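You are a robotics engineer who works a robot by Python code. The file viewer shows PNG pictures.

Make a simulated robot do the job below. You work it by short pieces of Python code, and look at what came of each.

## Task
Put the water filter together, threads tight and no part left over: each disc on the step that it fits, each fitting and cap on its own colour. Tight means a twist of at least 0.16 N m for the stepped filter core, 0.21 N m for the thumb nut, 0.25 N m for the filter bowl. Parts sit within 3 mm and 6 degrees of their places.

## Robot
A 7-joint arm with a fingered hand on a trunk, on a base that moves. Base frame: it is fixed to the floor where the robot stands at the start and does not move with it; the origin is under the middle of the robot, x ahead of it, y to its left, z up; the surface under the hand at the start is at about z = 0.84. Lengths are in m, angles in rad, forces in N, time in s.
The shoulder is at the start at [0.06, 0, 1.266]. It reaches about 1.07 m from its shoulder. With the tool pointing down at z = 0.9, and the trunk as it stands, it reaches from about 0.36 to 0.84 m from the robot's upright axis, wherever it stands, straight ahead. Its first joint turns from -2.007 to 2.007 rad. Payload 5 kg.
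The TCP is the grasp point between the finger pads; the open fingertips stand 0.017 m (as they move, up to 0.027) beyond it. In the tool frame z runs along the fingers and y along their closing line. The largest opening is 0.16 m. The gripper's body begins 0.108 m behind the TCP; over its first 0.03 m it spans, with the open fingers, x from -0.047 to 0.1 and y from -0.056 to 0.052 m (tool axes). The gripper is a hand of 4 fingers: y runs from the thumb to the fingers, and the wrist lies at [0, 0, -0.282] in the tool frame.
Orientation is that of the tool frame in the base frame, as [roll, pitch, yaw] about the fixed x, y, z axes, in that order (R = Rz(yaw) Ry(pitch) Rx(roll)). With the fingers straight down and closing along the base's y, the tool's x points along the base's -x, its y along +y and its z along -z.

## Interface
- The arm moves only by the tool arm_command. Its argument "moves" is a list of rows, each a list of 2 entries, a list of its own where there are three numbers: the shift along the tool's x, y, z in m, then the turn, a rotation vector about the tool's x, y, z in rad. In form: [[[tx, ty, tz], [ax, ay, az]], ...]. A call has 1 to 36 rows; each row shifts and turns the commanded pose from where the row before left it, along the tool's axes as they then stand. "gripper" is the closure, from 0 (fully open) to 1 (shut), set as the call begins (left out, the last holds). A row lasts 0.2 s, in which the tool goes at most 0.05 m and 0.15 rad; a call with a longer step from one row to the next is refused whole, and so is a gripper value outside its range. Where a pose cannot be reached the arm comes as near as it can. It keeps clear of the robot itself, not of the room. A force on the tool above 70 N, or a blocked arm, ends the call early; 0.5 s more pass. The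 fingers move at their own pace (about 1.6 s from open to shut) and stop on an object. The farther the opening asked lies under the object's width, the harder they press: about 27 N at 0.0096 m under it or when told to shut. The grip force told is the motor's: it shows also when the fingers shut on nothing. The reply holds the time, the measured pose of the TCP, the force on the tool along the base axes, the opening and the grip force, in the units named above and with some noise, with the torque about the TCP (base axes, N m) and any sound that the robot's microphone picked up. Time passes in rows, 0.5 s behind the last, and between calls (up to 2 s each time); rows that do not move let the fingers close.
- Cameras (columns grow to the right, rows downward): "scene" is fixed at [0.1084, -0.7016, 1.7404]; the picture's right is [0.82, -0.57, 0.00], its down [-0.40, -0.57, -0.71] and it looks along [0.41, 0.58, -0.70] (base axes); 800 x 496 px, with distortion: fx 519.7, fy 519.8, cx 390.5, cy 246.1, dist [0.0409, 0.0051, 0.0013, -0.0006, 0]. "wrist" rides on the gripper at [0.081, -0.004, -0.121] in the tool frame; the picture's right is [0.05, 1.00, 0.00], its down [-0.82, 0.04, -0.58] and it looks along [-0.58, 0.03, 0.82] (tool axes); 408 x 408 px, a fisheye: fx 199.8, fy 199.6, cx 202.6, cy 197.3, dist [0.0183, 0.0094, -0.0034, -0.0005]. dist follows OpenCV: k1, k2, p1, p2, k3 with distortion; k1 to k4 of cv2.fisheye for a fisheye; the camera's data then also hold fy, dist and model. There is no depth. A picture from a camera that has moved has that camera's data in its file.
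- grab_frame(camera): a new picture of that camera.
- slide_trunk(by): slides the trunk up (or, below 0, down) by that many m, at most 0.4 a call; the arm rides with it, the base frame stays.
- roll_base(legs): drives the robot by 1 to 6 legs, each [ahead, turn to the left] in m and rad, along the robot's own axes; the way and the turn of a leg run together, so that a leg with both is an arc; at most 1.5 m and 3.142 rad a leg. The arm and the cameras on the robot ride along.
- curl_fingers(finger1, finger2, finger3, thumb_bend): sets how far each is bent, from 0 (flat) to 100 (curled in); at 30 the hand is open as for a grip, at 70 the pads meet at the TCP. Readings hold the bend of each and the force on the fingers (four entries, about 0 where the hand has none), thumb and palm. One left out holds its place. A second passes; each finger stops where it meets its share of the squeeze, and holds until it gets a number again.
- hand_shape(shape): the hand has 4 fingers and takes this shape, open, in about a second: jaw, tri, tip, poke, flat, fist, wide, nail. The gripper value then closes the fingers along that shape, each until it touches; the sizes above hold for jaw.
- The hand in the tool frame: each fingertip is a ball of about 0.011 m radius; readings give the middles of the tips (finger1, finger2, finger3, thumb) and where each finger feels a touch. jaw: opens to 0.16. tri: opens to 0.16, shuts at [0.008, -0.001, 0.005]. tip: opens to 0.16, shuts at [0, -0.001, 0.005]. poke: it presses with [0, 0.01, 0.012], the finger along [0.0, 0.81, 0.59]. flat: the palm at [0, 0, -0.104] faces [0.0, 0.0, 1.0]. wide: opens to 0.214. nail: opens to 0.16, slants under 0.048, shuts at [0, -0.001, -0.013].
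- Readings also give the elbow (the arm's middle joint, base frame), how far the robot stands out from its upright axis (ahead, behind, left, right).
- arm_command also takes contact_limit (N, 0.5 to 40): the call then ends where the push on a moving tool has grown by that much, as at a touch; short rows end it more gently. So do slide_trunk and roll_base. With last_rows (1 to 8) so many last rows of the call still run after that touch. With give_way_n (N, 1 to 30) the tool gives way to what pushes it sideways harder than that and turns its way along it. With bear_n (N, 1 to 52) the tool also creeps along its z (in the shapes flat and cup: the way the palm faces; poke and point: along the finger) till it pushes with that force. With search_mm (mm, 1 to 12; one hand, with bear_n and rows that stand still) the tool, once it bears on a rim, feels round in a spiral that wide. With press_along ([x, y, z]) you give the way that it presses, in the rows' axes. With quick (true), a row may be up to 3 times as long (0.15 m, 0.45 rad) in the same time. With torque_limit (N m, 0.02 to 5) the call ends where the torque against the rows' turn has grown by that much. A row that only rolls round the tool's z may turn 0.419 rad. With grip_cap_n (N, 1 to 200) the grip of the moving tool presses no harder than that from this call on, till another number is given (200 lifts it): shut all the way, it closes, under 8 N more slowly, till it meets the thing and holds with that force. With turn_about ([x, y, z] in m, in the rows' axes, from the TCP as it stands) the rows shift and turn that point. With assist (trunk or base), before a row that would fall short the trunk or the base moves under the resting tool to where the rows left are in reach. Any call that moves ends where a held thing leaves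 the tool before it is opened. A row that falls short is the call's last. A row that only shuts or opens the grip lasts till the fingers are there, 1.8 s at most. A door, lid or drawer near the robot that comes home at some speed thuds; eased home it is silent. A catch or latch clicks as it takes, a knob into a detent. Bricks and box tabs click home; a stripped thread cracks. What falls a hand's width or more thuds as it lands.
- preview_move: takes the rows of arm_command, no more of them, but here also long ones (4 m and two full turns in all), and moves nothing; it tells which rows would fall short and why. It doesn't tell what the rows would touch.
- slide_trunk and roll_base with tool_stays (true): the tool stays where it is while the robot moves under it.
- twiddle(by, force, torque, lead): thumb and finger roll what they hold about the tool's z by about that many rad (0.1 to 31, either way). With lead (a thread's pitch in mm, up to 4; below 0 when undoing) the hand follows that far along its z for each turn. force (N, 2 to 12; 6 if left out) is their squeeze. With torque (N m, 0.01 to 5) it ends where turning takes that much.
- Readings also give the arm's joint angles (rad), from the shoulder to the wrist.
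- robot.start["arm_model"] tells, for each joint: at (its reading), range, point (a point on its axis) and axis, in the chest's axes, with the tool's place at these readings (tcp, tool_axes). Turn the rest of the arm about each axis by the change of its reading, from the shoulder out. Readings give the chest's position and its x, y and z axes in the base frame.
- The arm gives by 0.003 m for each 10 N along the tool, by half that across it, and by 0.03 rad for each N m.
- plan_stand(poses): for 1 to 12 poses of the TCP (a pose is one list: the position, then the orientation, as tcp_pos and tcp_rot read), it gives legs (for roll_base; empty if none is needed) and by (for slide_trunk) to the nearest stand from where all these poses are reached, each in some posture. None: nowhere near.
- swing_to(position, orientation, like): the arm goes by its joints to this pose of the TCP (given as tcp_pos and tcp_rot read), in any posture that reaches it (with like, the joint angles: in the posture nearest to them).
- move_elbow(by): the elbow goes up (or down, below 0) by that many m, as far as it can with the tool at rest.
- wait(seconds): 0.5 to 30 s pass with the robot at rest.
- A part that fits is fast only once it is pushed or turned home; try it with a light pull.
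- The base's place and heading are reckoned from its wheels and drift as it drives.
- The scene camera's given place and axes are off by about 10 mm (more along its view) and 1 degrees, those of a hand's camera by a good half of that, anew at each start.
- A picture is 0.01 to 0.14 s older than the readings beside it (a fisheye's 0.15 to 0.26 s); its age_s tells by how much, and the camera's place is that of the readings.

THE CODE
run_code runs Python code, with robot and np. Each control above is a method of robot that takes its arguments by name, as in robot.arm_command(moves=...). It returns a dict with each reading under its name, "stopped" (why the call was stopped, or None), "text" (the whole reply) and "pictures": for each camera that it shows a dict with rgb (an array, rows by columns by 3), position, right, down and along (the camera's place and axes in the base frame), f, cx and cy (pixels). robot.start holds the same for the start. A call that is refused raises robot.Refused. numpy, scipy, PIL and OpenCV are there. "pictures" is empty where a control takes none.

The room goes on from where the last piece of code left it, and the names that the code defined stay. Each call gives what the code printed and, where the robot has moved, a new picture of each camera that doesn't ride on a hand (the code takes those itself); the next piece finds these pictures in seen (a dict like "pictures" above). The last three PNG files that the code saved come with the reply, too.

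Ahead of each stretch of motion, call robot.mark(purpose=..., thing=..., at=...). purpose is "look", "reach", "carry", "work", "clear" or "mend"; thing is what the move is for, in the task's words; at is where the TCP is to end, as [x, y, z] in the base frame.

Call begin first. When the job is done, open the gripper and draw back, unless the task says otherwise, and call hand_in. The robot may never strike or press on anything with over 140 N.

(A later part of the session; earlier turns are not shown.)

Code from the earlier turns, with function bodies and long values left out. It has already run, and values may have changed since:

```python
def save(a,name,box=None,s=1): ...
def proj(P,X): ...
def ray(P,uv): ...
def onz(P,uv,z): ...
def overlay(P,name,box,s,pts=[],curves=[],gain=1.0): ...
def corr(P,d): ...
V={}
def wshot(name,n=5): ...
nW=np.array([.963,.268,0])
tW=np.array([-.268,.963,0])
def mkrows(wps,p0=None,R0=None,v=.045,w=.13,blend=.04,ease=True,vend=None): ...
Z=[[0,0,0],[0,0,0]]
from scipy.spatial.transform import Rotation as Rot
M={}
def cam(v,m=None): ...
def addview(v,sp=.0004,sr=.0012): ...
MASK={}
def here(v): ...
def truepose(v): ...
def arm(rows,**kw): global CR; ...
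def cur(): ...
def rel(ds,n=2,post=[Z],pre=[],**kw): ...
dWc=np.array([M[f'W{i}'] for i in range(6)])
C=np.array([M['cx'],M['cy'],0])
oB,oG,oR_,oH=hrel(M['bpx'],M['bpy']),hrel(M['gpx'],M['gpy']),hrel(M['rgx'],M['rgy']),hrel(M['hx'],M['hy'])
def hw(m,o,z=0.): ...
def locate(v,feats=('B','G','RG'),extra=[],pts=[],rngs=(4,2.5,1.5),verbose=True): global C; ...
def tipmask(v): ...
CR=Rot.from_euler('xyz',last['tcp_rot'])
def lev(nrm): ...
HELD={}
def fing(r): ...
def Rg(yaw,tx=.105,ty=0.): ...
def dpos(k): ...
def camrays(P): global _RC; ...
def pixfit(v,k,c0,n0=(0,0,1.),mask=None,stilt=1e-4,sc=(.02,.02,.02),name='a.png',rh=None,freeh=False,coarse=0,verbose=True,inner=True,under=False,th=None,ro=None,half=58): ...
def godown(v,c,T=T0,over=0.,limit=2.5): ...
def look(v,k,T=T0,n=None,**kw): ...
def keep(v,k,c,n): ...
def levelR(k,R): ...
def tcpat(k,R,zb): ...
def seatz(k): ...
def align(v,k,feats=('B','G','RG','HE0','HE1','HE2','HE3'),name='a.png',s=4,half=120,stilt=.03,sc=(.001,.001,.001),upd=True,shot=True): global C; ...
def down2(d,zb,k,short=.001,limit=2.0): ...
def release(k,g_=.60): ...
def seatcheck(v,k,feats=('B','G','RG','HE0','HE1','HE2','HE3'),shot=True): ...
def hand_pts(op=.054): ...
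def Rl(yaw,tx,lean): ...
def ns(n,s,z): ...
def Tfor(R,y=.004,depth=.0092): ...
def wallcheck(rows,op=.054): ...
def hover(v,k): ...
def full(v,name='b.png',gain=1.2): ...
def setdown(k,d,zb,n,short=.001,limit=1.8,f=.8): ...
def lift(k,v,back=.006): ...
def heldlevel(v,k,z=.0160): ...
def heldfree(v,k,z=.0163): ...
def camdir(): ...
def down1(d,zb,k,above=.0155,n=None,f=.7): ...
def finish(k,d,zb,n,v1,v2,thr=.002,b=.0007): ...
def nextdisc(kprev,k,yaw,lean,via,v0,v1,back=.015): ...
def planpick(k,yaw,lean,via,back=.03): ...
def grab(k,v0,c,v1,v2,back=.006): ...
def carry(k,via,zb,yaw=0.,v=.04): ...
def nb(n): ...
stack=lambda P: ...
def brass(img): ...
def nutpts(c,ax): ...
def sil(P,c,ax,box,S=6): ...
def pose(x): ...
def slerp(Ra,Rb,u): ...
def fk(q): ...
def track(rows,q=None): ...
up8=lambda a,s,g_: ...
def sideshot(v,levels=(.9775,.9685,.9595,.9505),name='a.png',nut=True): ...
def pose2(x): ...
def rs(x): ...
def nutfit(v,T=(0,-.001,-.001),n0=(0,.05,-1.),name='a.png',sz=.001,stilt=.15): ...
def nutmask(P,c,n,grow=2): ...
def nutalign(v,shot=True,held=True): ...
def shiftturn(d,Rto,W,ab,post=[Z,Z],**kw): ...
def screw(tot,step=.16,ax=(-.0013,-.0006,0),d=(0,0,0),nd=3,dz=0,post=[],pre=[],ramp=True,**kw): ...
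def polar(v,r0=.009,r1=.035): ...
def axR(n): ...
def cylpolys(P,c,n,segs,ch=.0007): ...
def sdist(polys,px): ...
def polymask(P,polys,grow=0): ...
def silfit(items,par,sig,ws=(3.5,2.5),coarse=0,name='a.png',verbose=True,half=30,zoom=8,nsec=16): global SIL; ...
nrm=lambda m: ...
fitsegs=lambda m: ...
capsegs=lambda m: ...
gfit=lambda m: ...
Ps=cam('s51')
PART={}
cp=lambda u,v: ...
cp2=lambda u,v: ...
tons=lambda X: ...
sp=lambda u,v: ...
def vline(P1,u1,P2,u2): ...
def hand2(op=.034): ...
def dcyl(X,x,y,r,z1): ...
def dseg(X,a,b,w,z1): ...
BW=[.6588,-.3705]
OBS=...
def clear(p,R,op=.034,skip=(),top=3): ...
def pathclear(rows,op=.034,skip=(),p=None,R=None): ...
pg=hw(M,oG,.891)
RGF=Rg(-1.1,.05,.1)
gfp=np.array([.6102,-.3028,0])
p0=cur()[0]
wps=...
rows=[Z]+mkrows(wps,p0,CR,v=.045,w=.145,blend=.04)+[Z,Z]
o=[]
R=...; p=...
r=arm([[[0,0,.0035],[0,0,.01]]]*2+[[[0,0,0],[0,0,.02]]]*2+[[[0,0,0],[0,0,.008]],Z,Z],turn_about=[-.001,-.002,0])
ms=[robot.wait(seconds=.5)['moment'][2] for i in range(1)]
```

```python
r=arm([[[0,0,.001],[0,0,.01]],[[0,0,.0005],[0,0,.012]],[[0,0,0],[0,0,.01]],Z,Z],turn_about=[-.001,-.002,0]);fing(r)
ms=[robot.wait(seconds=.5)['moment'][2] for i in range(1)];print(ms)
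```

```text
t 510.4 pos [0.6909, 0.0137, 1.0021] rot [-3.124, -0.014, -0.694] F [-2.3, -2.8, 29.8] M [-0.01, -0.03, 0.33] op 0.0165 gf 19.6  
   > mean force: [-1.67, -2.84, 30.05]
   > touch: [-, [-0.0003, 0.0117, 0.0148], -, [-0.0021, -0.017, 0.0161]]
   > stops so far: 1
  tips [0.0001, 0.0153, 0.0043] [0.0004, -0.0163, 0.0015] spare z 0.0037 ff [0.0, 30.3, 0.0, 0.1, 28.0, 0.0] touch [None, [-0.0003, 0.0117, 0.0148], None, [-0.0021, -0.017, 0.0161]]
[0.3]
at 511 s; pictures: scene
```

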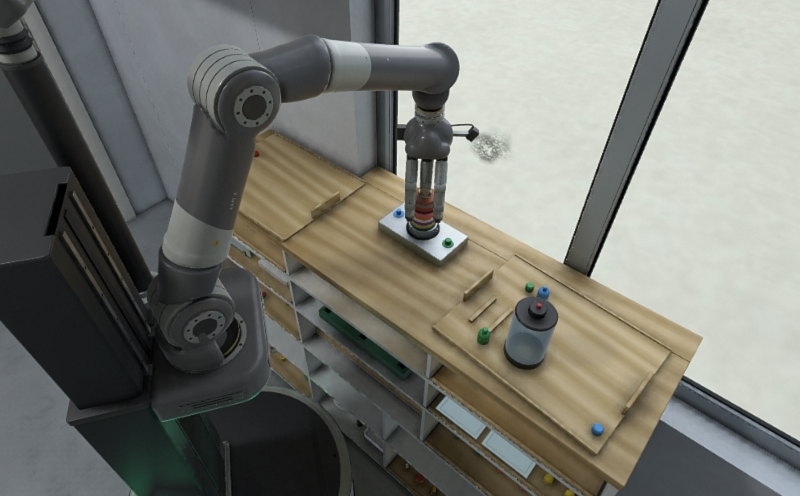

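```python
robot.mark(purpose='clear',thing='thumb nut',at=[0.692,0.014,1.04])
r=arm([[[0,0,-.004],[0,0,0]]]*3);fing(r)
robot.mark(purpose='reach',thing='green fitting',at=[0.6102,-0.3028,0.871])
p0=cur()[0]
wps=[(p0+[0,0,.035],CR),([.675,-.06,1.045],Rg(-3.0,.02,.03)),([.635,-.19,1.04],Rg(-1.9,.04,.07)),(gfp+[-.006,.012,1.0],RGF),(gfp+[-.002,.004,.925],RGF)]
up=lambda d:[CR.inv().apply([0,0,d]).round(6).tolist(),[0,0,0]]
rows=[up(.001),up(.003)]+mkrows(wps,p0+[0,0,.004],CR,v=.045,w=.145,blend=.03)+[Z,Z]
pathclear(rows,.036)
r=arm(rows,gripper=.775);fing(r)
wshot('w162');full('w162','a.png')
```

```text
t 511.8 pos [0.691, 0.0137, 1.0025] rot [-3.131, -0.006, -0.694] F [0.1, -3.2, 5.2] M [-0.06, -0.07, 0.19] op 0.0155 gf 20.5  
   > touch: [-, [-0.0006, 0.0116, 0.0154], -, [-0.0019, -0.0171, 0.0163]]
   > stops so far: 1
  tips [0.0, 0.0144, 0.0054] [0.0004, -0.0163, 0.0015] spare z 0.0037 ff [0.1, 18.5, 0.0, 0.1, 18.2, 0.0] touch [None, [-0.0006, 0.0116, 0.0154], None, [-0.0019, -0.0171, 0.0163]]
rows 27 [(6, 'stack', 'thumb', 0), (28, 'gf', 'thumb', 24), (38, 'bowl', 'spare', 24), (45, 'handle', 'spare', 24)] every row is in reach
t 517.3 pos [0.6104, -0.2968, 0.9226] rot [3.091, 0.098, 2.034] F [-0.2, 0.1, 0.3] M [-0.03, 0.01, 0.0] op 0.0364 gf 0.1  
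   > mean force: [0.03, 0.35, -0.49]
   > stops so far: 1
  tips [-0.0008, 0.0282, 0.0058] [-0.0001, -0.0308, 0.0046] spare z -0.015 ff [0.0, 0.0, 0.0, 0.1, 0.0, 0.0] touch None
at 517 s; pictures: scene, a.png
```

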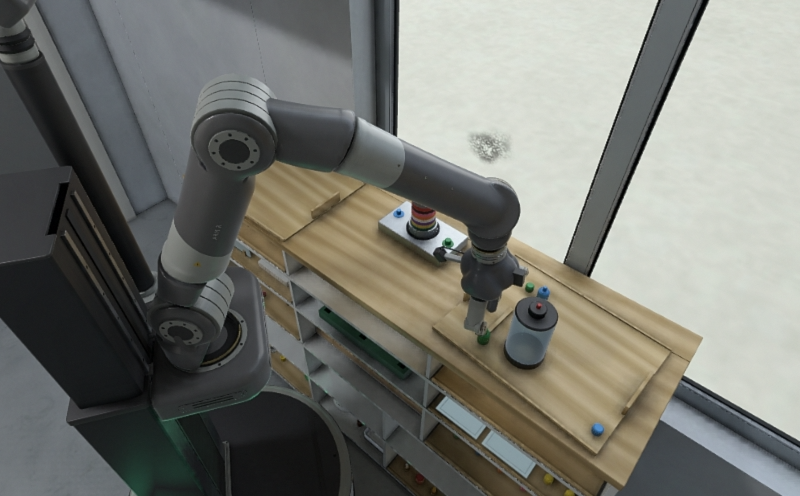

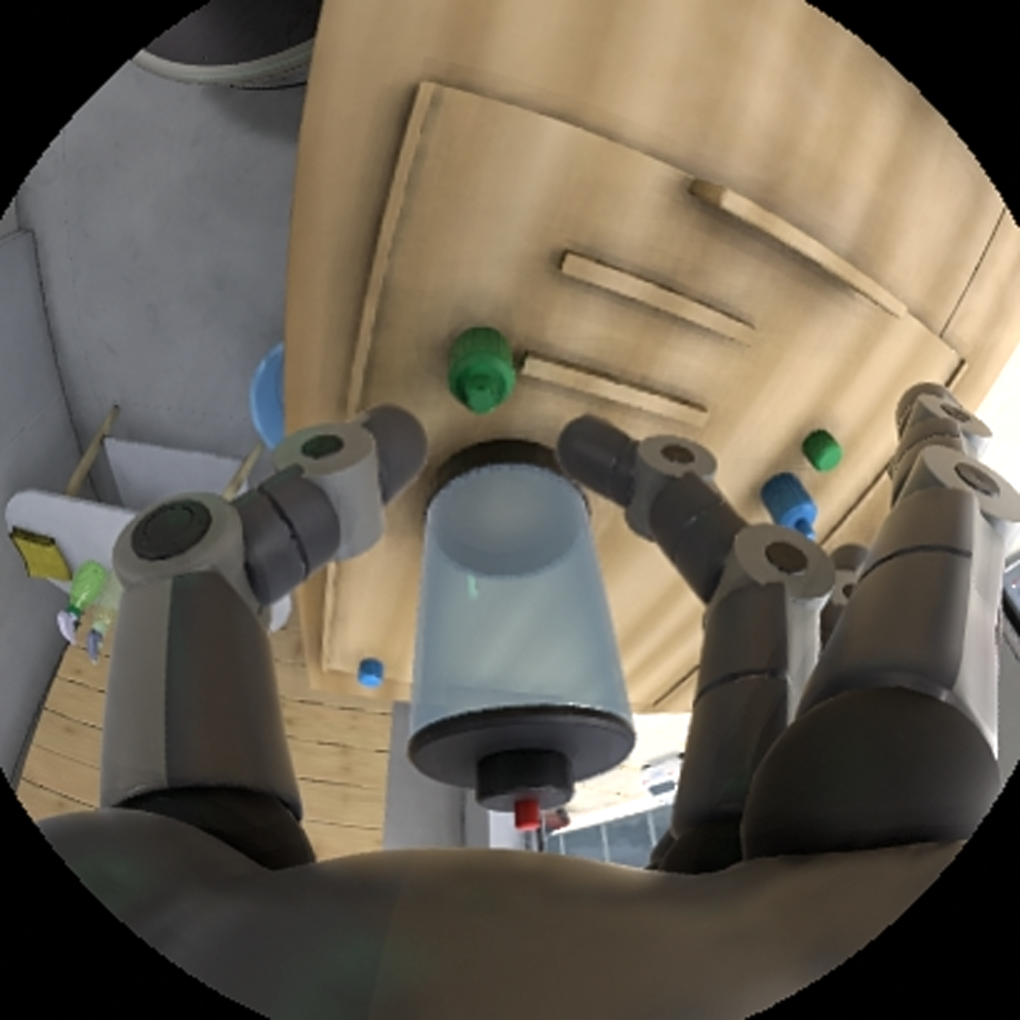

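```python
addview('w162');Pw=cam('w162');tm=tipmask('w162');ims=[]
gfit2=lambda m:(np.array([m['x']+m['dx'],m['y']+m['dy'],m['z']]),nrm(m),fitsegs(m) if 'rs' in m else capsegs(m))
m=silfit([(Pw,gfit,None)],PART['gf'],dict(x=.01,y=.01),coarse=4,name=None)
PART['gf']=silfit([(Pw,gfit,None),(Ps,gfit2,None)],{**m,'dx':.6102-m['x'],'dy':-.3028-m['y']},dict(x=.01,y=.01,dx=.004,dy=.004,r=.003,h=.005,rs=.002,H=.005),name='-',half=28,zoom=8);ims.append(SIL)
for k in('bf','gc','bc'):
    m=silfit([(Pw,gfit,tm if k=='bf' else None)],PART[k],dict(x=.01,y=.01),coarse=3,name='-',half=28,zoom=8);ims.append(SIL)
save(np.vstack([np.hstack([ims[0],ims[0][:,:448]*0]),np.hstack(ims[1:])]),'a.png')
save(up8(V['w162']['rgb'][120:180,170:240],12,1.3),'b.png')
print('rail end',onz(Pw,np.array([527,355])/2.5,.852),onz(Pw,np.array([524,374])/2.5,.852))
```

```text
x=608.8(0.22) y=-301.5(0.21) | bias 0.03 blur 0.74 rms 4.7
x=608.8(0.24) y=-301.5(0.32) dx=1.5(0.40) dy=-1.3(0.54) r=12.1(0.25) h=23.7(0.93) rs=4.3(0.50) H=39.2(1.09) | bias -0.01 blur 0.65 rms 6.1
x=789.8(1.45) y=-292.0(1.48) | bias -0.0 blur 0.79 rms 3.9
x=784.5(0.24) y=-256.2(0.13) | bias 0.01 blur 0.61 rms 5.6
x=647.0(0.30) y=-556.4(0.58) | bias -0.05 blur 0.8 rms 4.8
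rail end [ 0.6243 -0.2911  0.852 ] [ 0.6276 -0.299   0.852 ]
at 517 s; pictures: a.png, b.png
```

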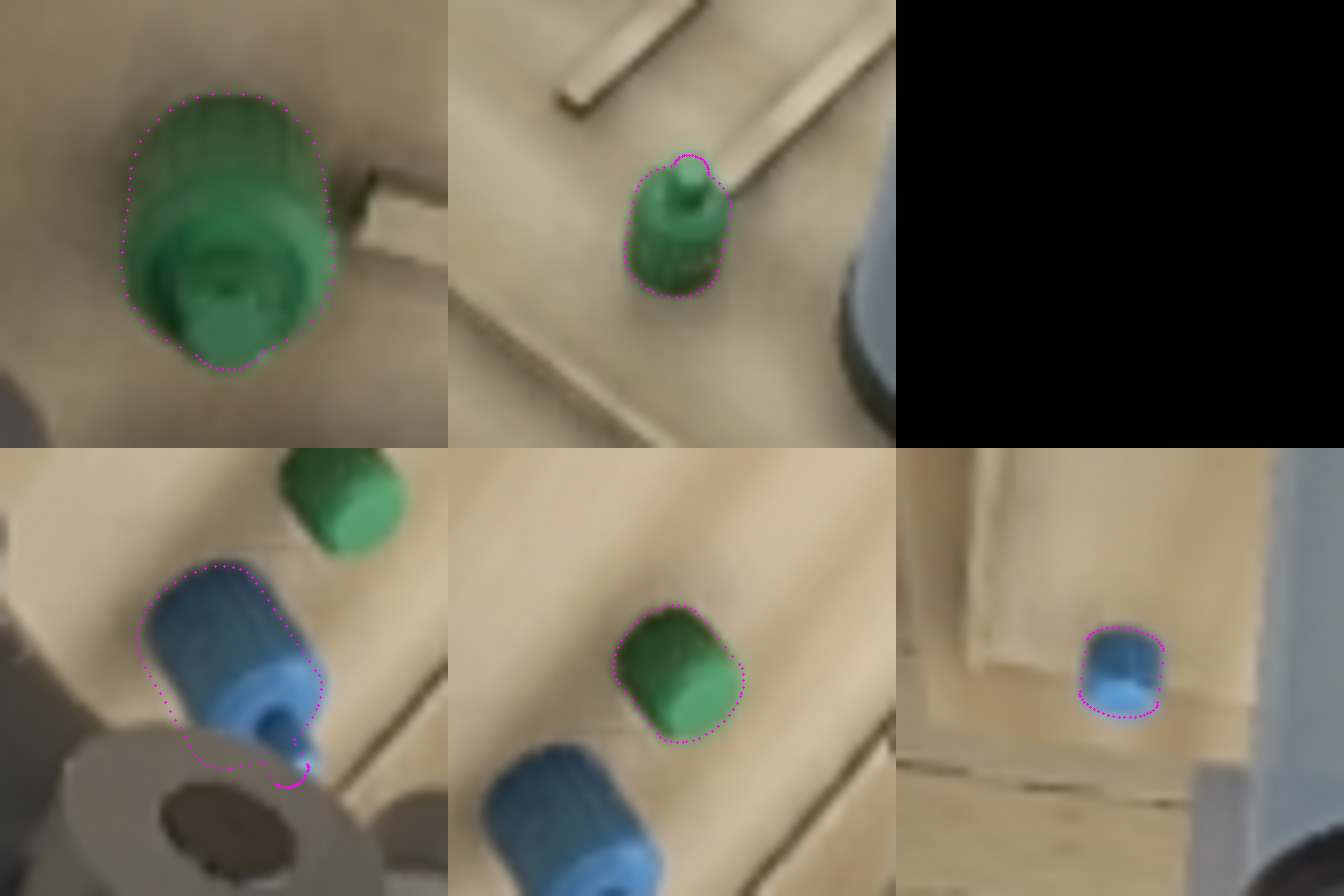

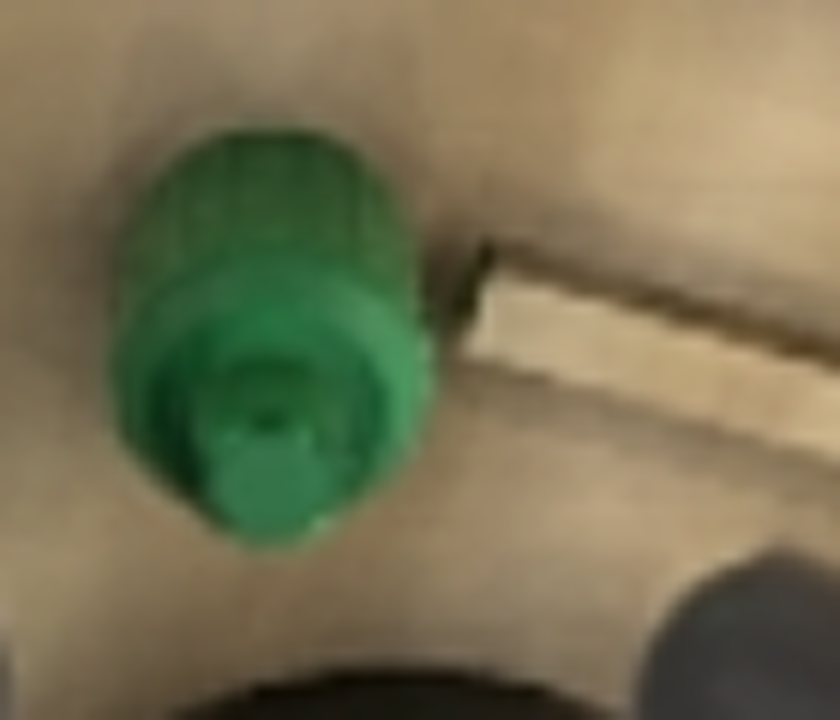

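```python
TP=np.array([-.0013,-.0013,.005])
m=PART['gf']
r=godown('w162',np.array([m['x'],m['y'],.866]),T=TP,limit=2.5)
r=arm([Z]);wshot('w163');addview('w163');Pw=cam('w163');tm=tipmask('w163')
m=silfit([(Pw,gfit,tm)],PART['gf'],dict(x=.01,y=.01,z=.0007),coarse=2,half=45,zoom=7)
p,R=here('w163');print('grip point in tool',(1e3*R.inv().apply(np.array([m['x'],m['y'],m['z']+.02])-p)).round(1),clear(p,R,.036,skip=('gf',)))
```

```text
move mm [ -0.7  -2.6 -50.3]
t 519.7 pos [0.6063, -0.3005, 0.8725] rot [3.091, 0.098, 2.034] F [-0.5, 0.2, 0.4] M [0.01, 0.03, 0.01] op 0.0364 gf 0.1  
   > stops so far: 1
  tips [-0.0008, 0.0282, 0.0058] [-0.0001, -0.0308, 0.0046] spare z -0.015 ff [0.1, 0.0, 0.0, 0.0, 0.0, 0.1] touch None
t 520.0 pos [0.6063, -0.3005, 0.8727] rot [3.091, 0.098, 2.034] F [0.4, 0.8, 0.2] M [0.05, 0.02, 0.01] op 0.0364 gf 0.1  
   > mean force: [-0.62, 0.32, -0.33]
   > stops so far: 1
x=608.5(0.30) y=-302.3(0.44) z=846.0(0.62) | bias 0.01 blur 0.78 rms 5.4
grip point in tool [-1.8  0.7  6. ] [(5, 'rails', 'f2'), (13, 'handle', 'spare'), (15, 'bowl', 'palm')]
at 520 s; pictures: scene, a.png
```

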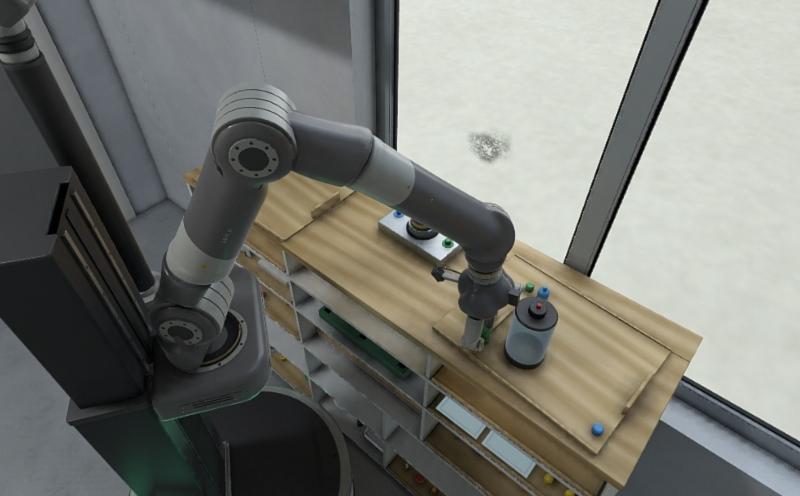

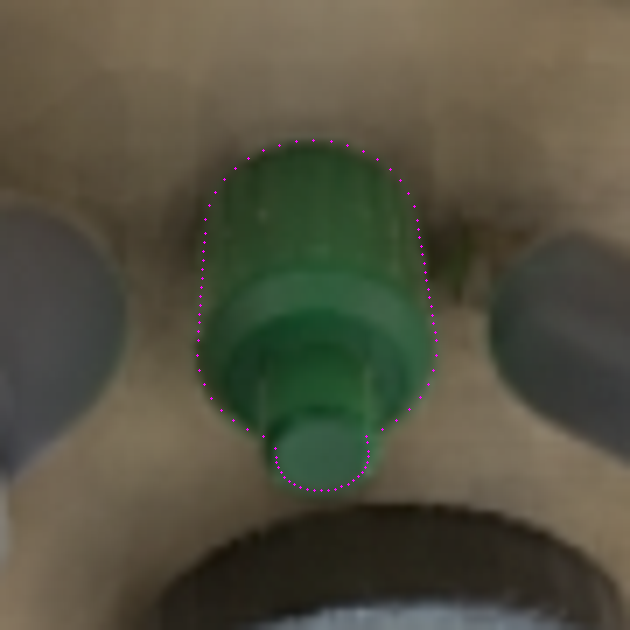

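```python
def nearz(P,c,r,uv):
    "height at which the pixel's ray meets the near side of an upright cylinder"
    d=ray(P,uv)[0];o=P['position'];e=o[:2]-c[:2];a=d[:2]@d[:2];b=2*e@d[:2];cc=e@e-r*r;t=(-b-np.sqrt(b*b-4*a*cc))/(2*a);return (o+t*d)[2]
pl=cylpolys(Pw,*gfit(m));q=np.vstack(pl);u=((q.min(0)+q.max(0))/2).round().astype(int);px=lambda a,b:(np.array([a,b])+.5)/7-.5+(u-45)
c=np.array([m['x'],m['y']])
print('wall top',nearz(Pw,c,.012,px(317,270)),'bottom',nearz(Pw,c,.012,px(312,141)),'shoulder',nearz(Pw,c,.0092,px(318,313)),'spigot foot',nearz(Pw,c,.005,px(318,347)),'spigot top',nearz(Pw,c,.0045,px(320,420)))
r=arm([[[-.0003,.0011,.0011],[0,0,0]]]*2+[Z],contact_limit=2.5);fing(r)
r=arm([Z,Z],gripper=1.,grip_cap_n=10);fing(r)
wshot('w164');addview('w164');Pw=cam('w164');tm=tipmask('w164')
fitsegs=lambda m:[(m['r'],0,m['h']),(m['r']-.003,m['h']-.001,m['h']+.003),(m['rs'],m['h']-.001,m['H'])]
m=silfit([(cam('w163'),gfit,tipmask('w163'))],m,dict(x=.01,y=.01,z=.0007,r=.001,h=.002,rs=.001,H=.002),name=None);PART['gf']=m
m=silfit([(Pw,gfit,tm)],m,dict(x=.01,y=.01,z=.0007,a=.05,b=.05),coarse=2,half=45,zoom=7)
p,R=here('w164');print('bottom in tool',(1e3*R.inv().apply(gfit(m)[0]-p)).round(1))
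```

```text
wall top 0.8714391770044646 bottom 0.8459226452695892 shoulder 0.874529216784566 spigot foot 0.8742725773459236 spigot top 0.8845833619336791
t 520.8 pos [0.6086, -0.2995, 0.8697] rot [3.091, 0.098, 2.034] F [-0.1, 1.0, 1.4] M [0.02, -0.04, 0.01] op 0.0365 gf 0.0  
   > touch: [-, [-0.0012, 0.0267, 0.0181], -, -]
   > stops so far: 1
  tips [-0.0005, 0.0286, 0.0064] [-0.0001, -0.0308, 0.0046] spare z -0.015 ff [0.0, 0.7, 0.0, 0.0, 0.1, 0.0] touch [None, [-0.0012, 0.0267, 0.0181], None, None]
t 522.7 pos [0.6086, -0.2996, 0.8698] rot [3.09, 0.096, 2.033] F [0.1, 0.0, 1.6] M [0.01, -0.01, 0.03] op 0.0215 gf 10.2  
   > mean force: [0.4, 0.58, 1.61]
   > touch: [-, [0.0002, 0.0125, 0.0064], -, [0.0002, -0.0108, 0.0042]]
   > stops so far: 1
  tips [0.0001, 0.0194, 0.005] [-0.0005, -0.0208, 0.0045] spare z -0.0025 ff [0.0, 9.5, 0.0, 0.0, 7.9, 0.0] touch [None, [0.0002, 0.0125, 0.0064], None, [0.0002, -0.0108, 0.0042]]
x=608.5(0.36) y=-302.5(0.54) z=846.0(0.69) r=12.3(0.27) h=23.3(0.83) rs=4.7(0.31) H=40.0(0.69) | bias 0.01 blur 0.77 rms 5.7
Traceback (most recent call last):
  File "code214", line 12, in <module>
    m=silfit([(Pw,gfit,tm)],m,dict(x=.01,y=.01,z=.0007,a=.05,b=.05),coarse=2,half=45,zoom=7)
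  File "code203", line 23, in silfit
    par=dict(par);ks=list(sig);p0=np.array([par[k] for k in ks]);sg=np.array([sig[k] for k in ks]);un=np.where(np.array([k in('a','b') for k in ks]),.03,1e-3)
                                            ~~~^^^
KeyError: 'a'
at 523 s; pictures: scene
```

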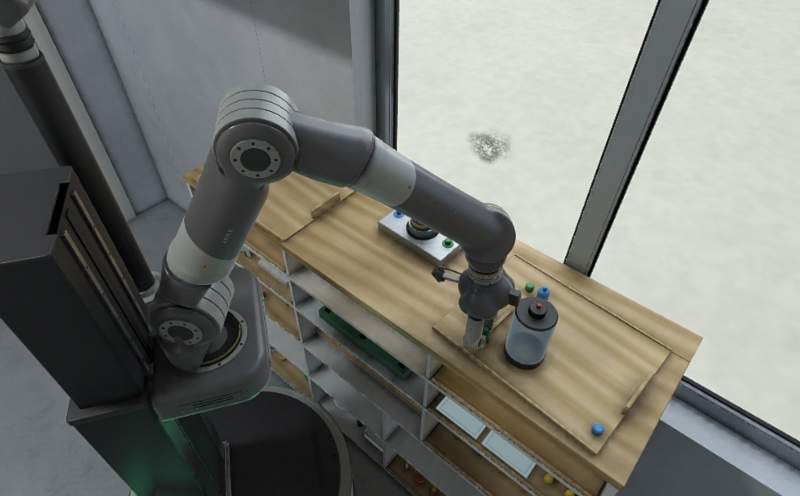

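```python
PART['gf'].update(a=0.,b=0.,h=.0245)
m=silfit([(Pw,gfit,tm)],PART['gf'],dict(x=.01,y=.01,z=.0007,a=.05,b=.05),coarse=2,half=45,zoom=7)
p,R=here('w164');print('bottom in tool',(1e3*R.inv().apply(gfit(m)[0]-p)).round(1),R.inv().apply(nrm(m)))
HELD['gf']=(R.inv().apply(gfit(m)[0]-p),R.inv().apply(nrm(m)/np.linalg.norm(nrm(m))))
# the bowl's sizes from the side view
P2=cam('w162');bsegs=lambda m:[(m['r0'],0,m['h0']),(m['r'],.005,m['h']-.003),(m['r1'],m['h']-m['t'],m['h']),(m['rk'],m['h']-.001,m['hk']),(m['rn'],m['hk']-.001,m['hn'])]
gb=lambda m:(np.array([m['x'],m['y'],m['z']]),nrm(m),bsegs(m))
gb2=lambda m:(np.array([m['x']+m['dx'],m['y']+m['dy'],m['z']]),nrm(m),bsegs(m))
B0=dict(x=.6572,y=-.369,z=.846,dx=.0015,dy=-.0013,a=0.,b=0.,r0=.040,h0=.013,r=.0375,h=.1295,r1=.0387,t=.004,rk=.0155,hk=.143,rn=.004,hn=.154)
hm=np.zeros((408,408),bool);hm[338:]=True;hm[150:200,135:172]=True;hm[160:200,220:260]=True
bfm=polymask(Ps,cylpolys(Ps,*gfit(PART['bf'])),2)
PART['bowl']=silfit([(P2,gb,hm),(Ps,gb2,bfm)],B0,dict(x=.005,y=.005,dx=.002,dy=.002,r0=.002,h0=.004,r=.002,h=.004,r1=.002,t=.002,rk=.002,hk=.004,rn=.002,hn=.004),coarse=2,half=85,zoom=4,nsec=48,name='b.png')
```

```text
x=610.8(0.45) y=-302.1(0.57) z=845.8(0.66) a=0.014(0.01) b=0.033(0.02) | bias -0.01 blur 0.8 rms 6.4
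bottom in tool [-0.  -1.1 24.3] [-0.0743  0.0773 -0.9949]
x=656.9(0.17) y=-368.2(0.26) dx=1.7(0.20) dy=-2.3(0.36) r0=39.3(0.30) h0=17.7(1.78) r=37.8(0.17) h=130.0(0.12) r1=38.7(0.16) t=4.9(0.43) rk=16.0(0.13) hk=144.0(0.13) rn=4.2(0.14) hn=152.3(0.16) | bias 0.12 blur 0.56 rms 10.4
at 523 s; pictures: a.png, b.png
```

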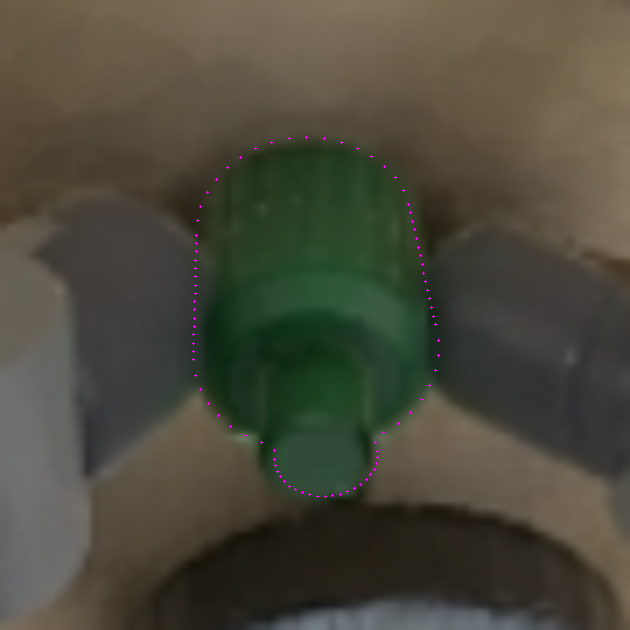

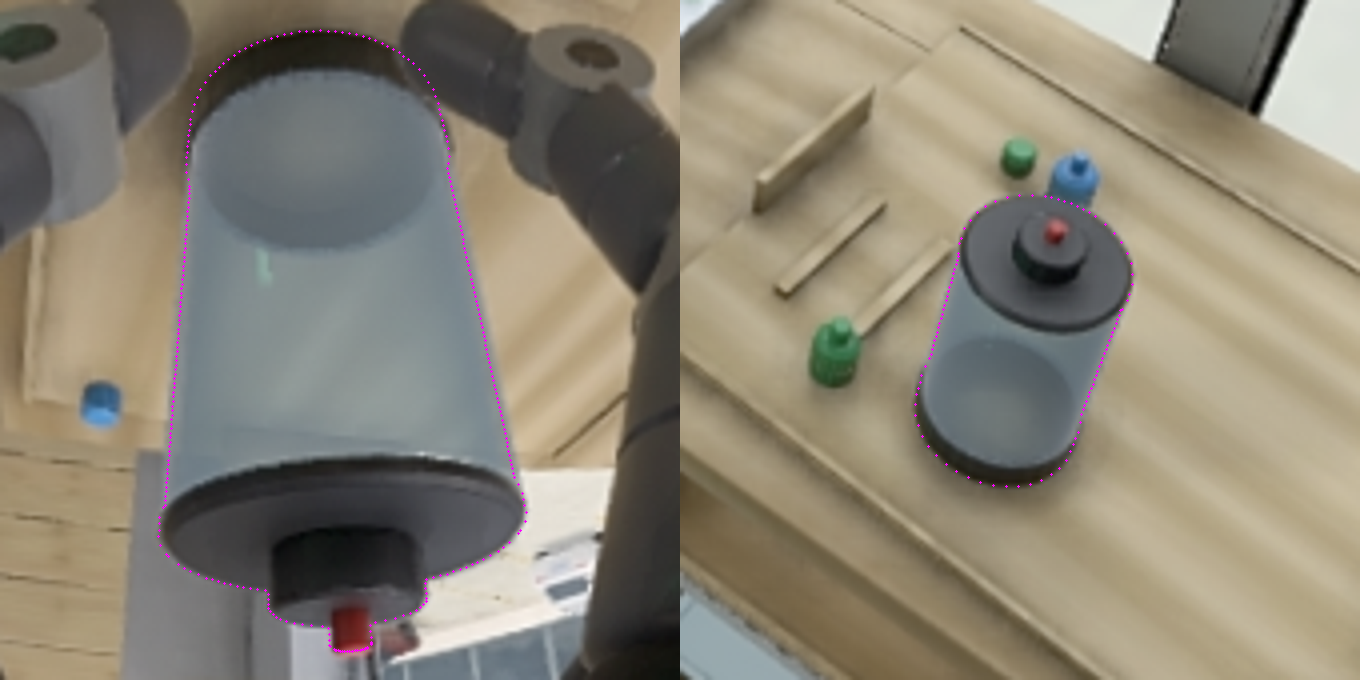

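```python
m=silfit([(Pw,gfit,None)],PART['gf'],dict(x=.01,y=.01,z=.0005),coarse=2,half=45,zoom=7,name=None)
HELD['gf']=(R.inv().apply(gfit(m)[0]-p),R.inv().apply([0,0,1.]));print(HELD['gf'])
RP=Rot.from_euler('z',-2.9)*CR
pg=hw(M,oG,.868);tgt=np.r_[pg[:2],.893]-RP.apply(HELD['gf'][0]);print(tgt)
robot.mark(purpose='carry',thing='green fitting',at=(tgt-[0,0,.025]).round(4).tolist())
p0=cur()[0];Ry=lambda a:Rot.from_euler('z',a)*CR
wps=[(p0+[-.001,.002,.04],CR),([.635,-.215,.94],Ry(-.6)),([.675,-.15,.945],Ry(-1.8)),([.703,-.085,.935],Ry(-2.7)),(tgt,RP)]
rows=[up(.004)]+mkrows(wps,p0+[0,0,.004],CR,v=.04,w=.14,blend=.03)+[Z,Z]
pathclear(rows,.024,skip=('gf','rails'))
```

```text
x=611.2(0.31) y=-300.8(0.39) z=845.9(0.48) | bias -0.02 blur 0.81 rms 7.5
(array([ 0.001 , -0.0001,  0.0242]), array([-0.0972,  0.0502, -0.994 ]))
[ 0.7114 -0.0596  0.9172]
rows 26 [(13, 'handle', 'spare', 0), (16, 'bowl', 'palm', 0), (23, 'stack', 'thumb', 19), (44, 'bf', 'spare', 0)] every row is in reach
at 523 s; pictures: scene
```

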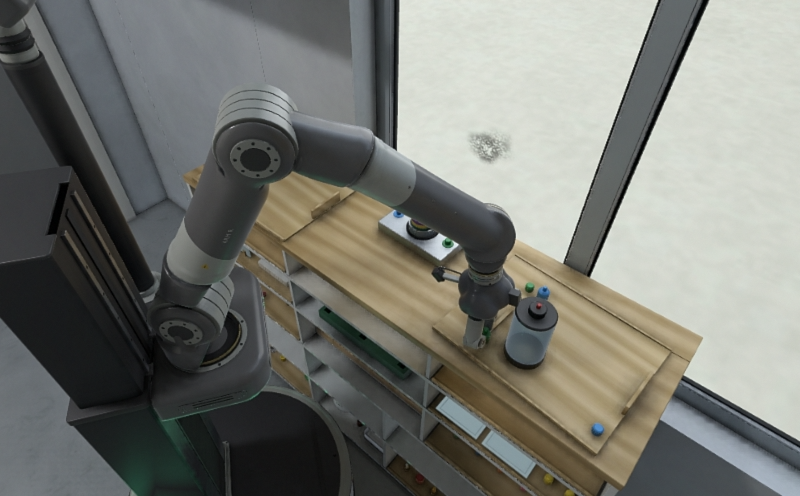

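```python
r=arm(rows);fing(r)
wshot('w165');addview('w165');full('w165','a.png')
save(up8(V['w165']['rgb'][110:220,140:250],8,1.3),'b.png')
```

```text
t 528.1 pos [0.7119, -0.0604, 0.9169] rot [3.088, 0.097, -0.861] F [0.8, 0.1, 0.1] M [0.0, 0.02, -0.03] op 0.0212 gf 10.1  
   > mean force: [0.4, -0.19, -0.26]
   > touch: [-, [0.0001, 0.0124, 0.0055], -, [-0.0004, -0.011, 0.0038]]
   > stops so far: 1
  tips [-0.0012, 0.0197, 0.0057] [-0.0005, -0.0208, 0.0045] spare z 0.0047 ff [0.0, 7.9, 0.0, 0.0, 7.9, 0.0] touch [None, [0.0001, 0.0124, 0.0055], None, [-0.0004, -0.011, 0.0038]]
at 528 s; pictures: scene, a.png, b.png
```

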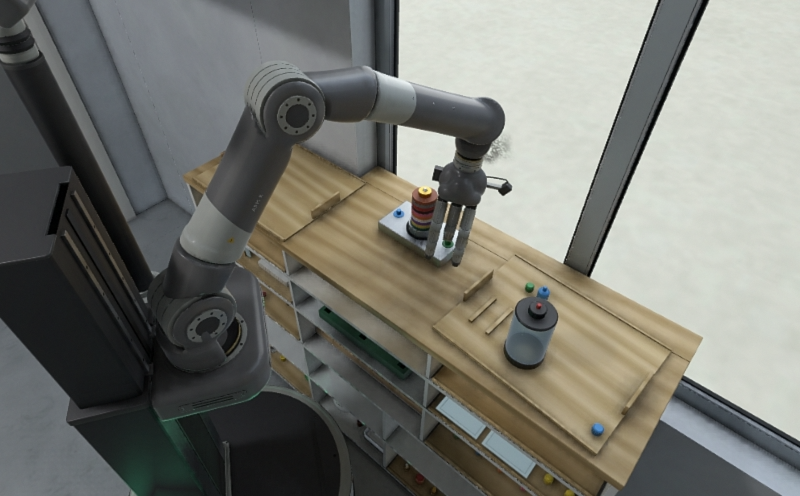

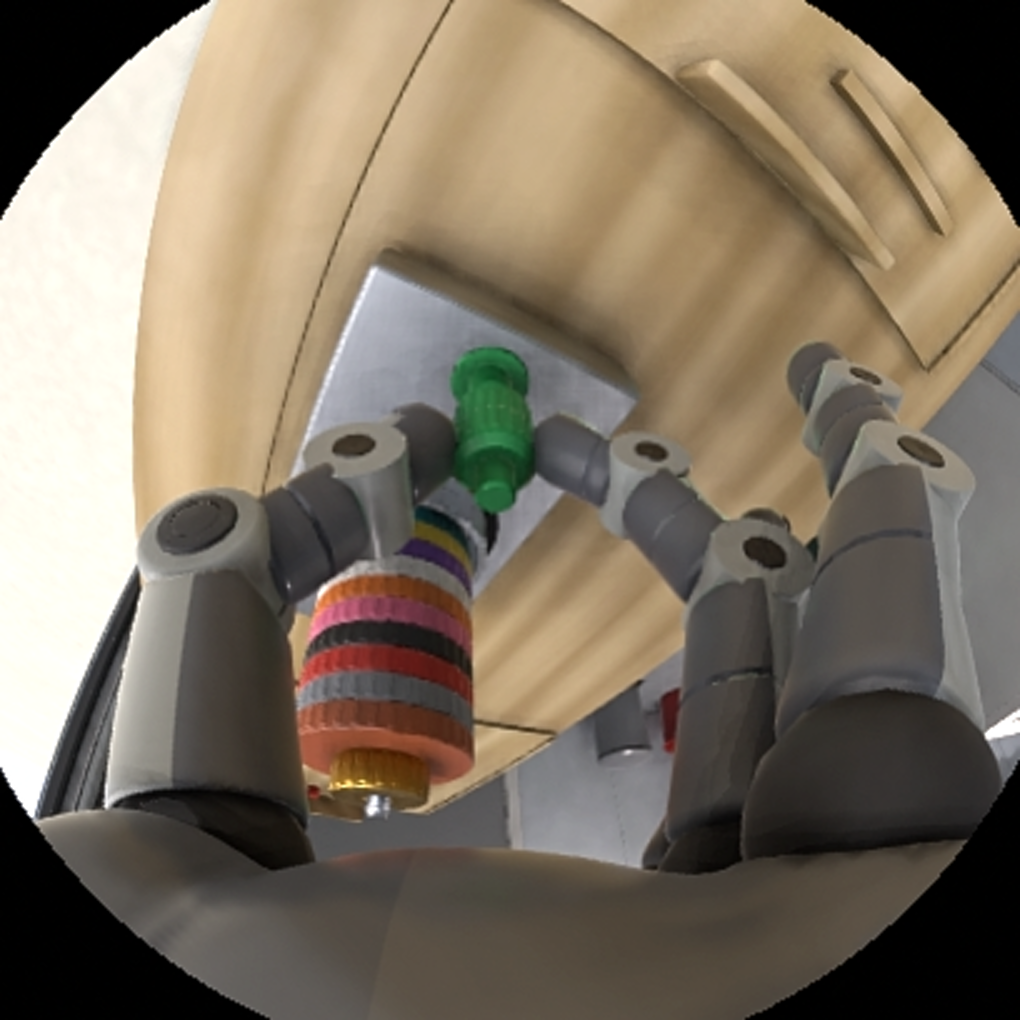

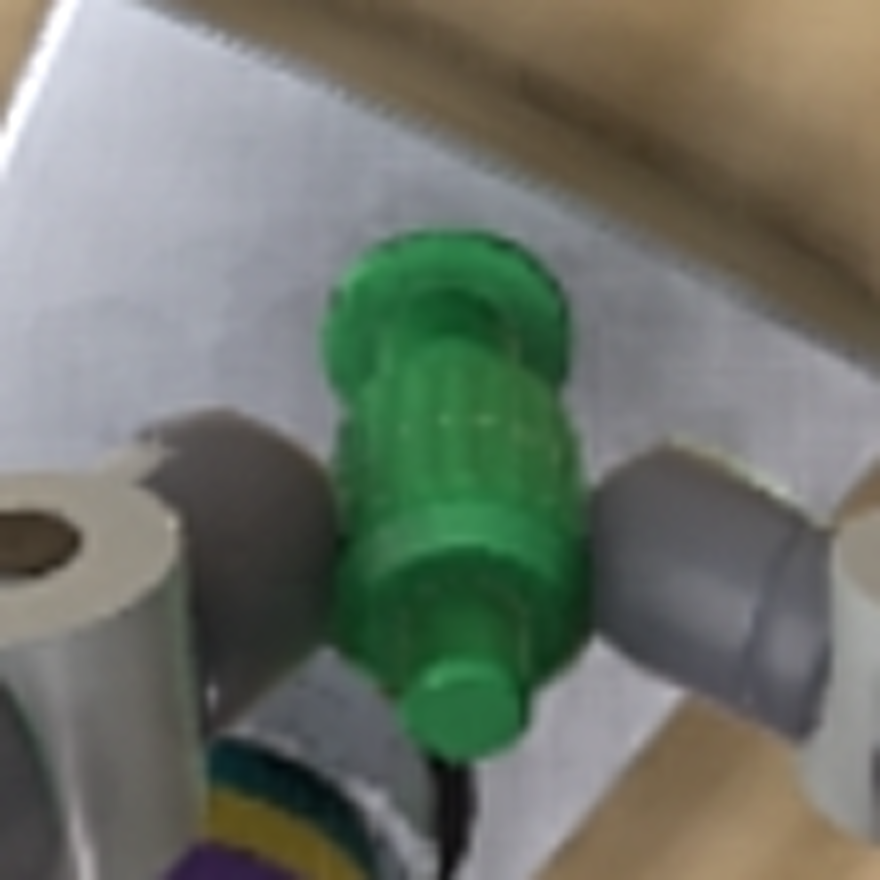

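```python
def heldgeo(v,k,true=False):
    p,R=truepose(v) if true else here(v);return p+R.apply(HELD[k][0]),R.apply(HELD[k][1])
def heldfit(v,k,mask=None,free=dict(x=.002,y=.002,z=.0007,a=.04,b=.04),name='-',**kw):
    P=corr(V[v],dWc);c,n=heldgeo(v,k);n=n/n[2]
    m=silfit([(P,gfit,mask)],{**PART[k],'x':c[0],'y':c[1],'z':c[2],'a':n[0],'b':n[1]},free,name=name,half=45,zoom=6,**kw)
    p,R=here(v);n=nrm(m)/np.linalg.norm(nrm(m));o=(R.inv().apply(gfit(m)[0]-p),R.inv().apply(n))
    print('  held',k,'bottom in tool',(1e3*o[0]).round(1),'was',(1e3*HELD[k][0]).round(1),'axis',o[1].round(3),'was',HELD[k][1].round(3));return o
def portalign(v,k,port,feats):
    P0=corr(V[v],dWc);c,n=heldgeo(v,k);sg=fitsegs(PART[k]) if 'rs' in PART[k] else capsegs(PART[k])
    MASK[v]=tipmask(v)|polymask(P0,cylpolys(P0,c,n,sg),3)|stack(P0)
    locate(v,feats,verbose=False);P=cam(v);c,n=heldgeo(v,k,True);t=hw(M,port,.868)
    print('C',C[:2].round(4),'Ha',round(M['Ha'],3),'view',[round(1e3*M[f'{v}_{i}'],1) for i in range(6)],'| bottom z',round(c[2],4),'shift mm',(1e3*(t-c)[:2]).round(2),'axis',n[:2].round(3))
    return t,c,n
def drawscene(v,cs,box,name='a.png',zoom=6): overlay(cam(v),name,box,zoom,[],cs,1.2)
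ring=lambda P,c,r,n=50:proj(P,np.c_[c[0]+r*np.cos(np.linspace(0,6.283,n)),c[1]+r*np.sin(np.linspace(0,6.283,n)),np.full(n,c[2])])
v='w165';P0=corr(V[v],dWc)
fm=polymask(P0,cylpolys(P0,hw(M,oG,.8664),[0,0,1],[(.0141,0,.002)]),3)
o=heldfit(v,'gf',fm);im1=SIL
t,c,n=portalign(v,'gf',oG,('G','HE0','HE1','HE2','HE3'));P=cam(v)
cs=[ring(P,t,.0141),ring(P,t,.0068),ring(P,C+[0,0,.9775],.0287,120),ring(P,C+[0,0,.9895],.0149),ring(P,C+[0,0,.9941],.004,20)]+cylpolys(P,c,n,[(.0123,0,.0245)])
drawscene(v,cs,(110,90,270,335),zoom=5);save(im1,'b.png')
```

```text
x=709.8(0.51) y=-59.9(0.49) z=892.2(0.66) a=0.026(0.01) b=-0.017(0.01) | bias 0.03 blur 0.82 rms 11.9
  held gf bottom in tool [ 0.9 -0.9 24.1] was [ 1.  -0.1 24.2] axis [-0.069  0.045 -0.997] was [-0.097  0.05  -0.994]
C [0.692  0.0164] Ha 0.233 view [np.float64(-0.1), np.float64(-1.3), np.float64(1.5), np.float64(0.7), np.float64(-0.4), np.float64(-0.3)] | bottom z 0.8901 shift mm [0.65 0.87] axis [0.002 0.002]
at 528 s; pictures: a.png, b.png
```

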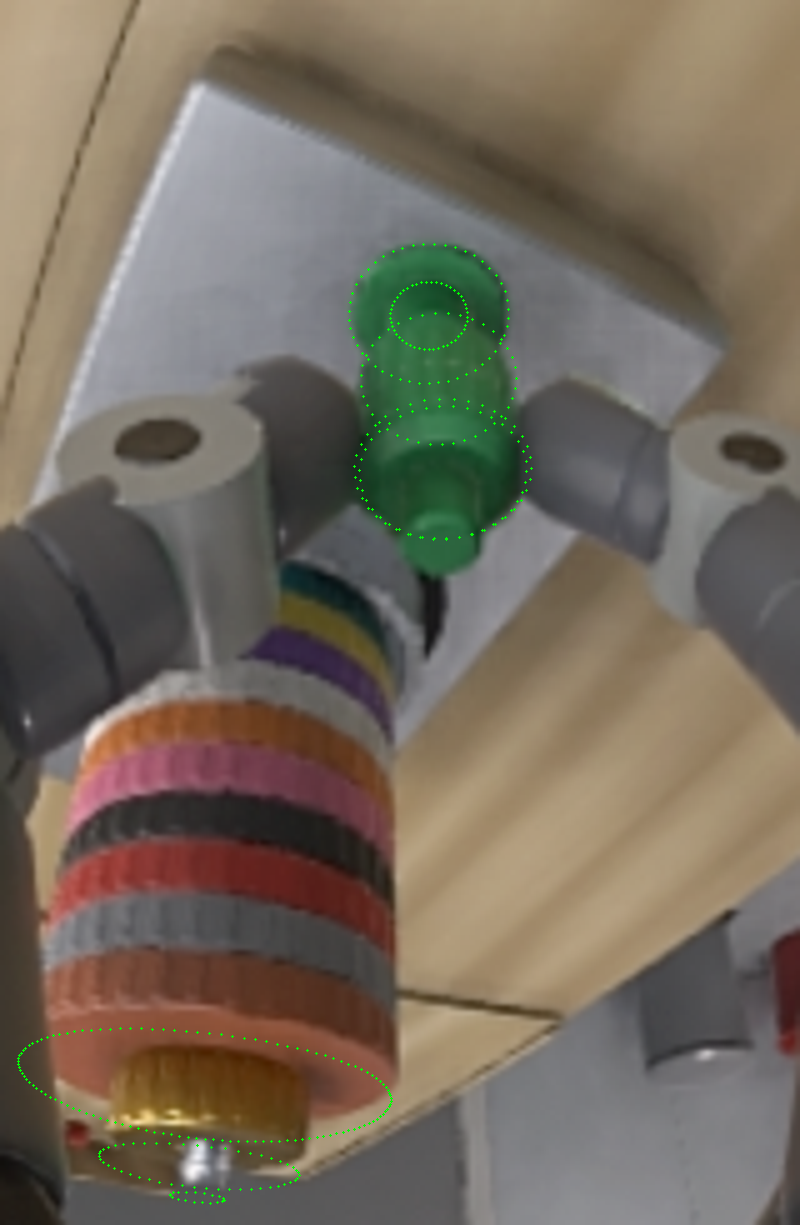

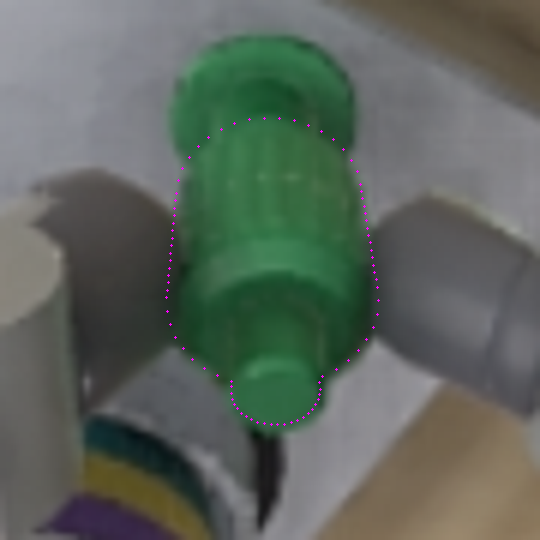

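```python
def hgeo(o,segs): return lambda m:(np.array([m['x']+np.cos(m['w'])*o[0]-np.sin(m['w'])*o[1],m['y']+np.sin(m['w'])*o[0]+np.cos(m['w'])*o[1],m['z']]),np.array([0,0,1.]),segs(m) if callable(segs) else segs)
STK=[(.0287,.93,.9775),(.0149,.977,.9895),(.0036,.989,.9941)]
def portfit(v,k,o,psegs=[(.0141,.8664,.868)],extra=[],free={},par={},name='a.png',hmask=None):
    P=corr(V[v],dWc);c,n=heldgeo(v,k);sg=fitsegs(PART[k]) if 'rs' in PART[k] else capsegs(PART[k])
    m1=polymask(P,cylpolys(P,c,n,sg),3)
    if hmask is not None: m1|=hmask
    m2=tipmask(v)|polymask(P,cylpolys(P,C,[0,0,1],[(.0287,.90,.935)]),5);m2[337:]=True
    m=silfit([(P,hgeo(o,psegs),m1),(P,hgeo([0,0],STK),m2)]+extra,{**dict(x=C[0],y=C[1],z=0.,w=HW),**par},{**dict(x=.005,y=.005,z=.003,w=.004),**free},coarse=2,half=55,zoom=5,nsec=24,name=name)
    t=hgeo(o,psegs)(m)[0]
    print('bottom z',round(c[2]-t[2],4),'shift mm',(1e3*(t-c)[:2]).round(2),'axis',n[:2].round(3));return t,c,n,m
HW=.2415;C=np.array([.6912,.0165,0])
t,c,n,m=portfit('w165','gf',oG)
HELD['gf0']=HELD['gf'];HELD['gf']=o
t,c,n,m=portfit('w165','gf',oG,name=None)
```

```text
x=689.5(0.13) y=17.5(0.20) z=-1.9(0.14) w=241.8(2.21) | bias 0.08 blur 0.6 rms 18.4
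bottom z 0.8941 shift mm [-1.16  2.19] axis [0.003 0.002]
x=689.5(0.13) y=17.5(0.20) z=-1.9(0.14) w=241.7(2.22) | bias 0.08 blur 0.6 rms 18.4
bottom z 0.8941 shift mm [-1.66  1.64] axis [ 0.026 -0.017]
at 528 s; pictures: a.png
```

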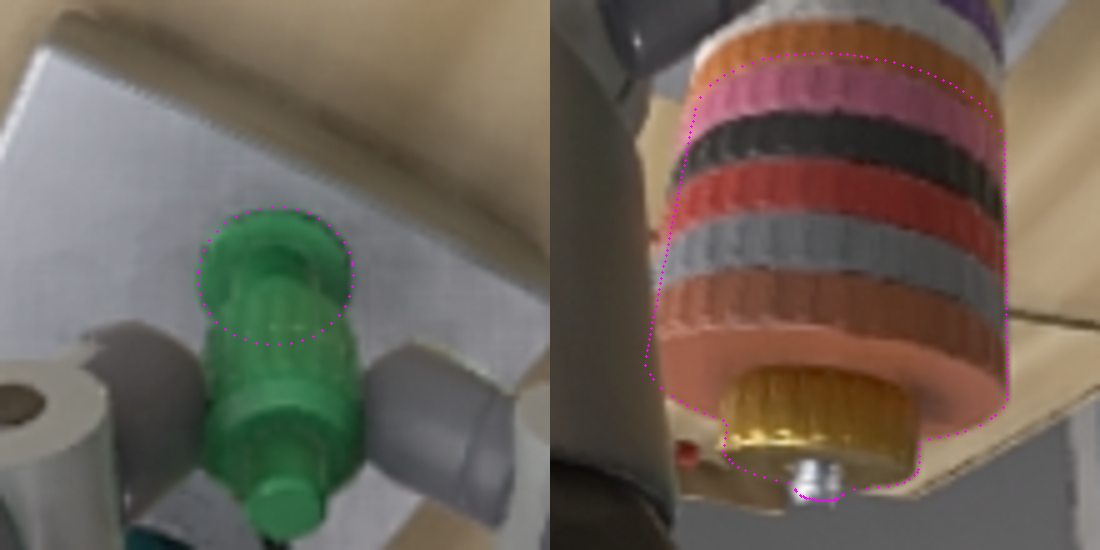

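```python
robot.mark(purpose='carry',thing='green fitting',at=[0.711,-0.059,0.891])
d=np.array([-.0011,.0016,0])
r=rel([d*.5+[0,0,-.004],d*.5+[0,0,-.004]]+[[0,0,-.003]]*6,n=1,post=[],contact_limit=3);fing(r)
r=arm([Z]);wshot('w166');addview('w166')
save(np.hstack([up8(V[v]['rgb'][125:215,160:235],7,1.3) for v in('w165','w166')]),'b.png')
t,c,n,m=portfit('w166','gf',oG)
```

```text
t 530.0 pos [0.7122, -0.0588, 0.8993] rot [3.088, 0.095, -0.86] F [1.1, -1.4, -0.9] M [-0.02, -0.02, -0.01] op 0.0212 gf 9.7 STOP: stopped in row 7: the force on the tool changed by as much as was asked; the commanded pose now lies on the row's line, as far along as the tool got
   > touch: [-, [0.0001, 0.0118, 0.0047], -, [-0.0002, -0.0107, 0.0041]]
   > stops so far: 1
   > stopped in row 7: the force on the tool changed by as much as was asked; the commanded pose now lies on the row's line, as far along as the tool got
  tips [-0.0012, 0.0197, 0.0057] [-0.0005, -0.0208, 0.0045] spare z 0.0047 ff [0.1, 8.0, 0.0, 0.0, 8.0, 0.0] touch [None, [0.0001, 0.0118, 0.0047], None, [-0.0002, -0.0107, 0.0041]]
t 530.4 pos [0.7119, -0.0586, 0.8992] rot [3.088, 0.095, -0.86] F [2.6, -2.1, -0.4] M [0.01, -0.03, -0.02] op 0.0212 gf 9.9  
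   > mean force: [1.51, -1.28, -0.08]
   > touch: [-, [-0.0006, 0.0115, 0.0054], -, [0.0006, -0.0107, 0.0044]]
   > stops so far: 1
x=689.3(0.19) y=18.9(0.25) z=-4.8(0.24) w=241.6(3.04) | bias 0.02 blur 0.71 rms 12.0
bottom z 0.8784 shift mm [-1.41  0.89] axis [ 0.023 -0.014]
at 530 s; pictures: scene, b.png, a.png
```

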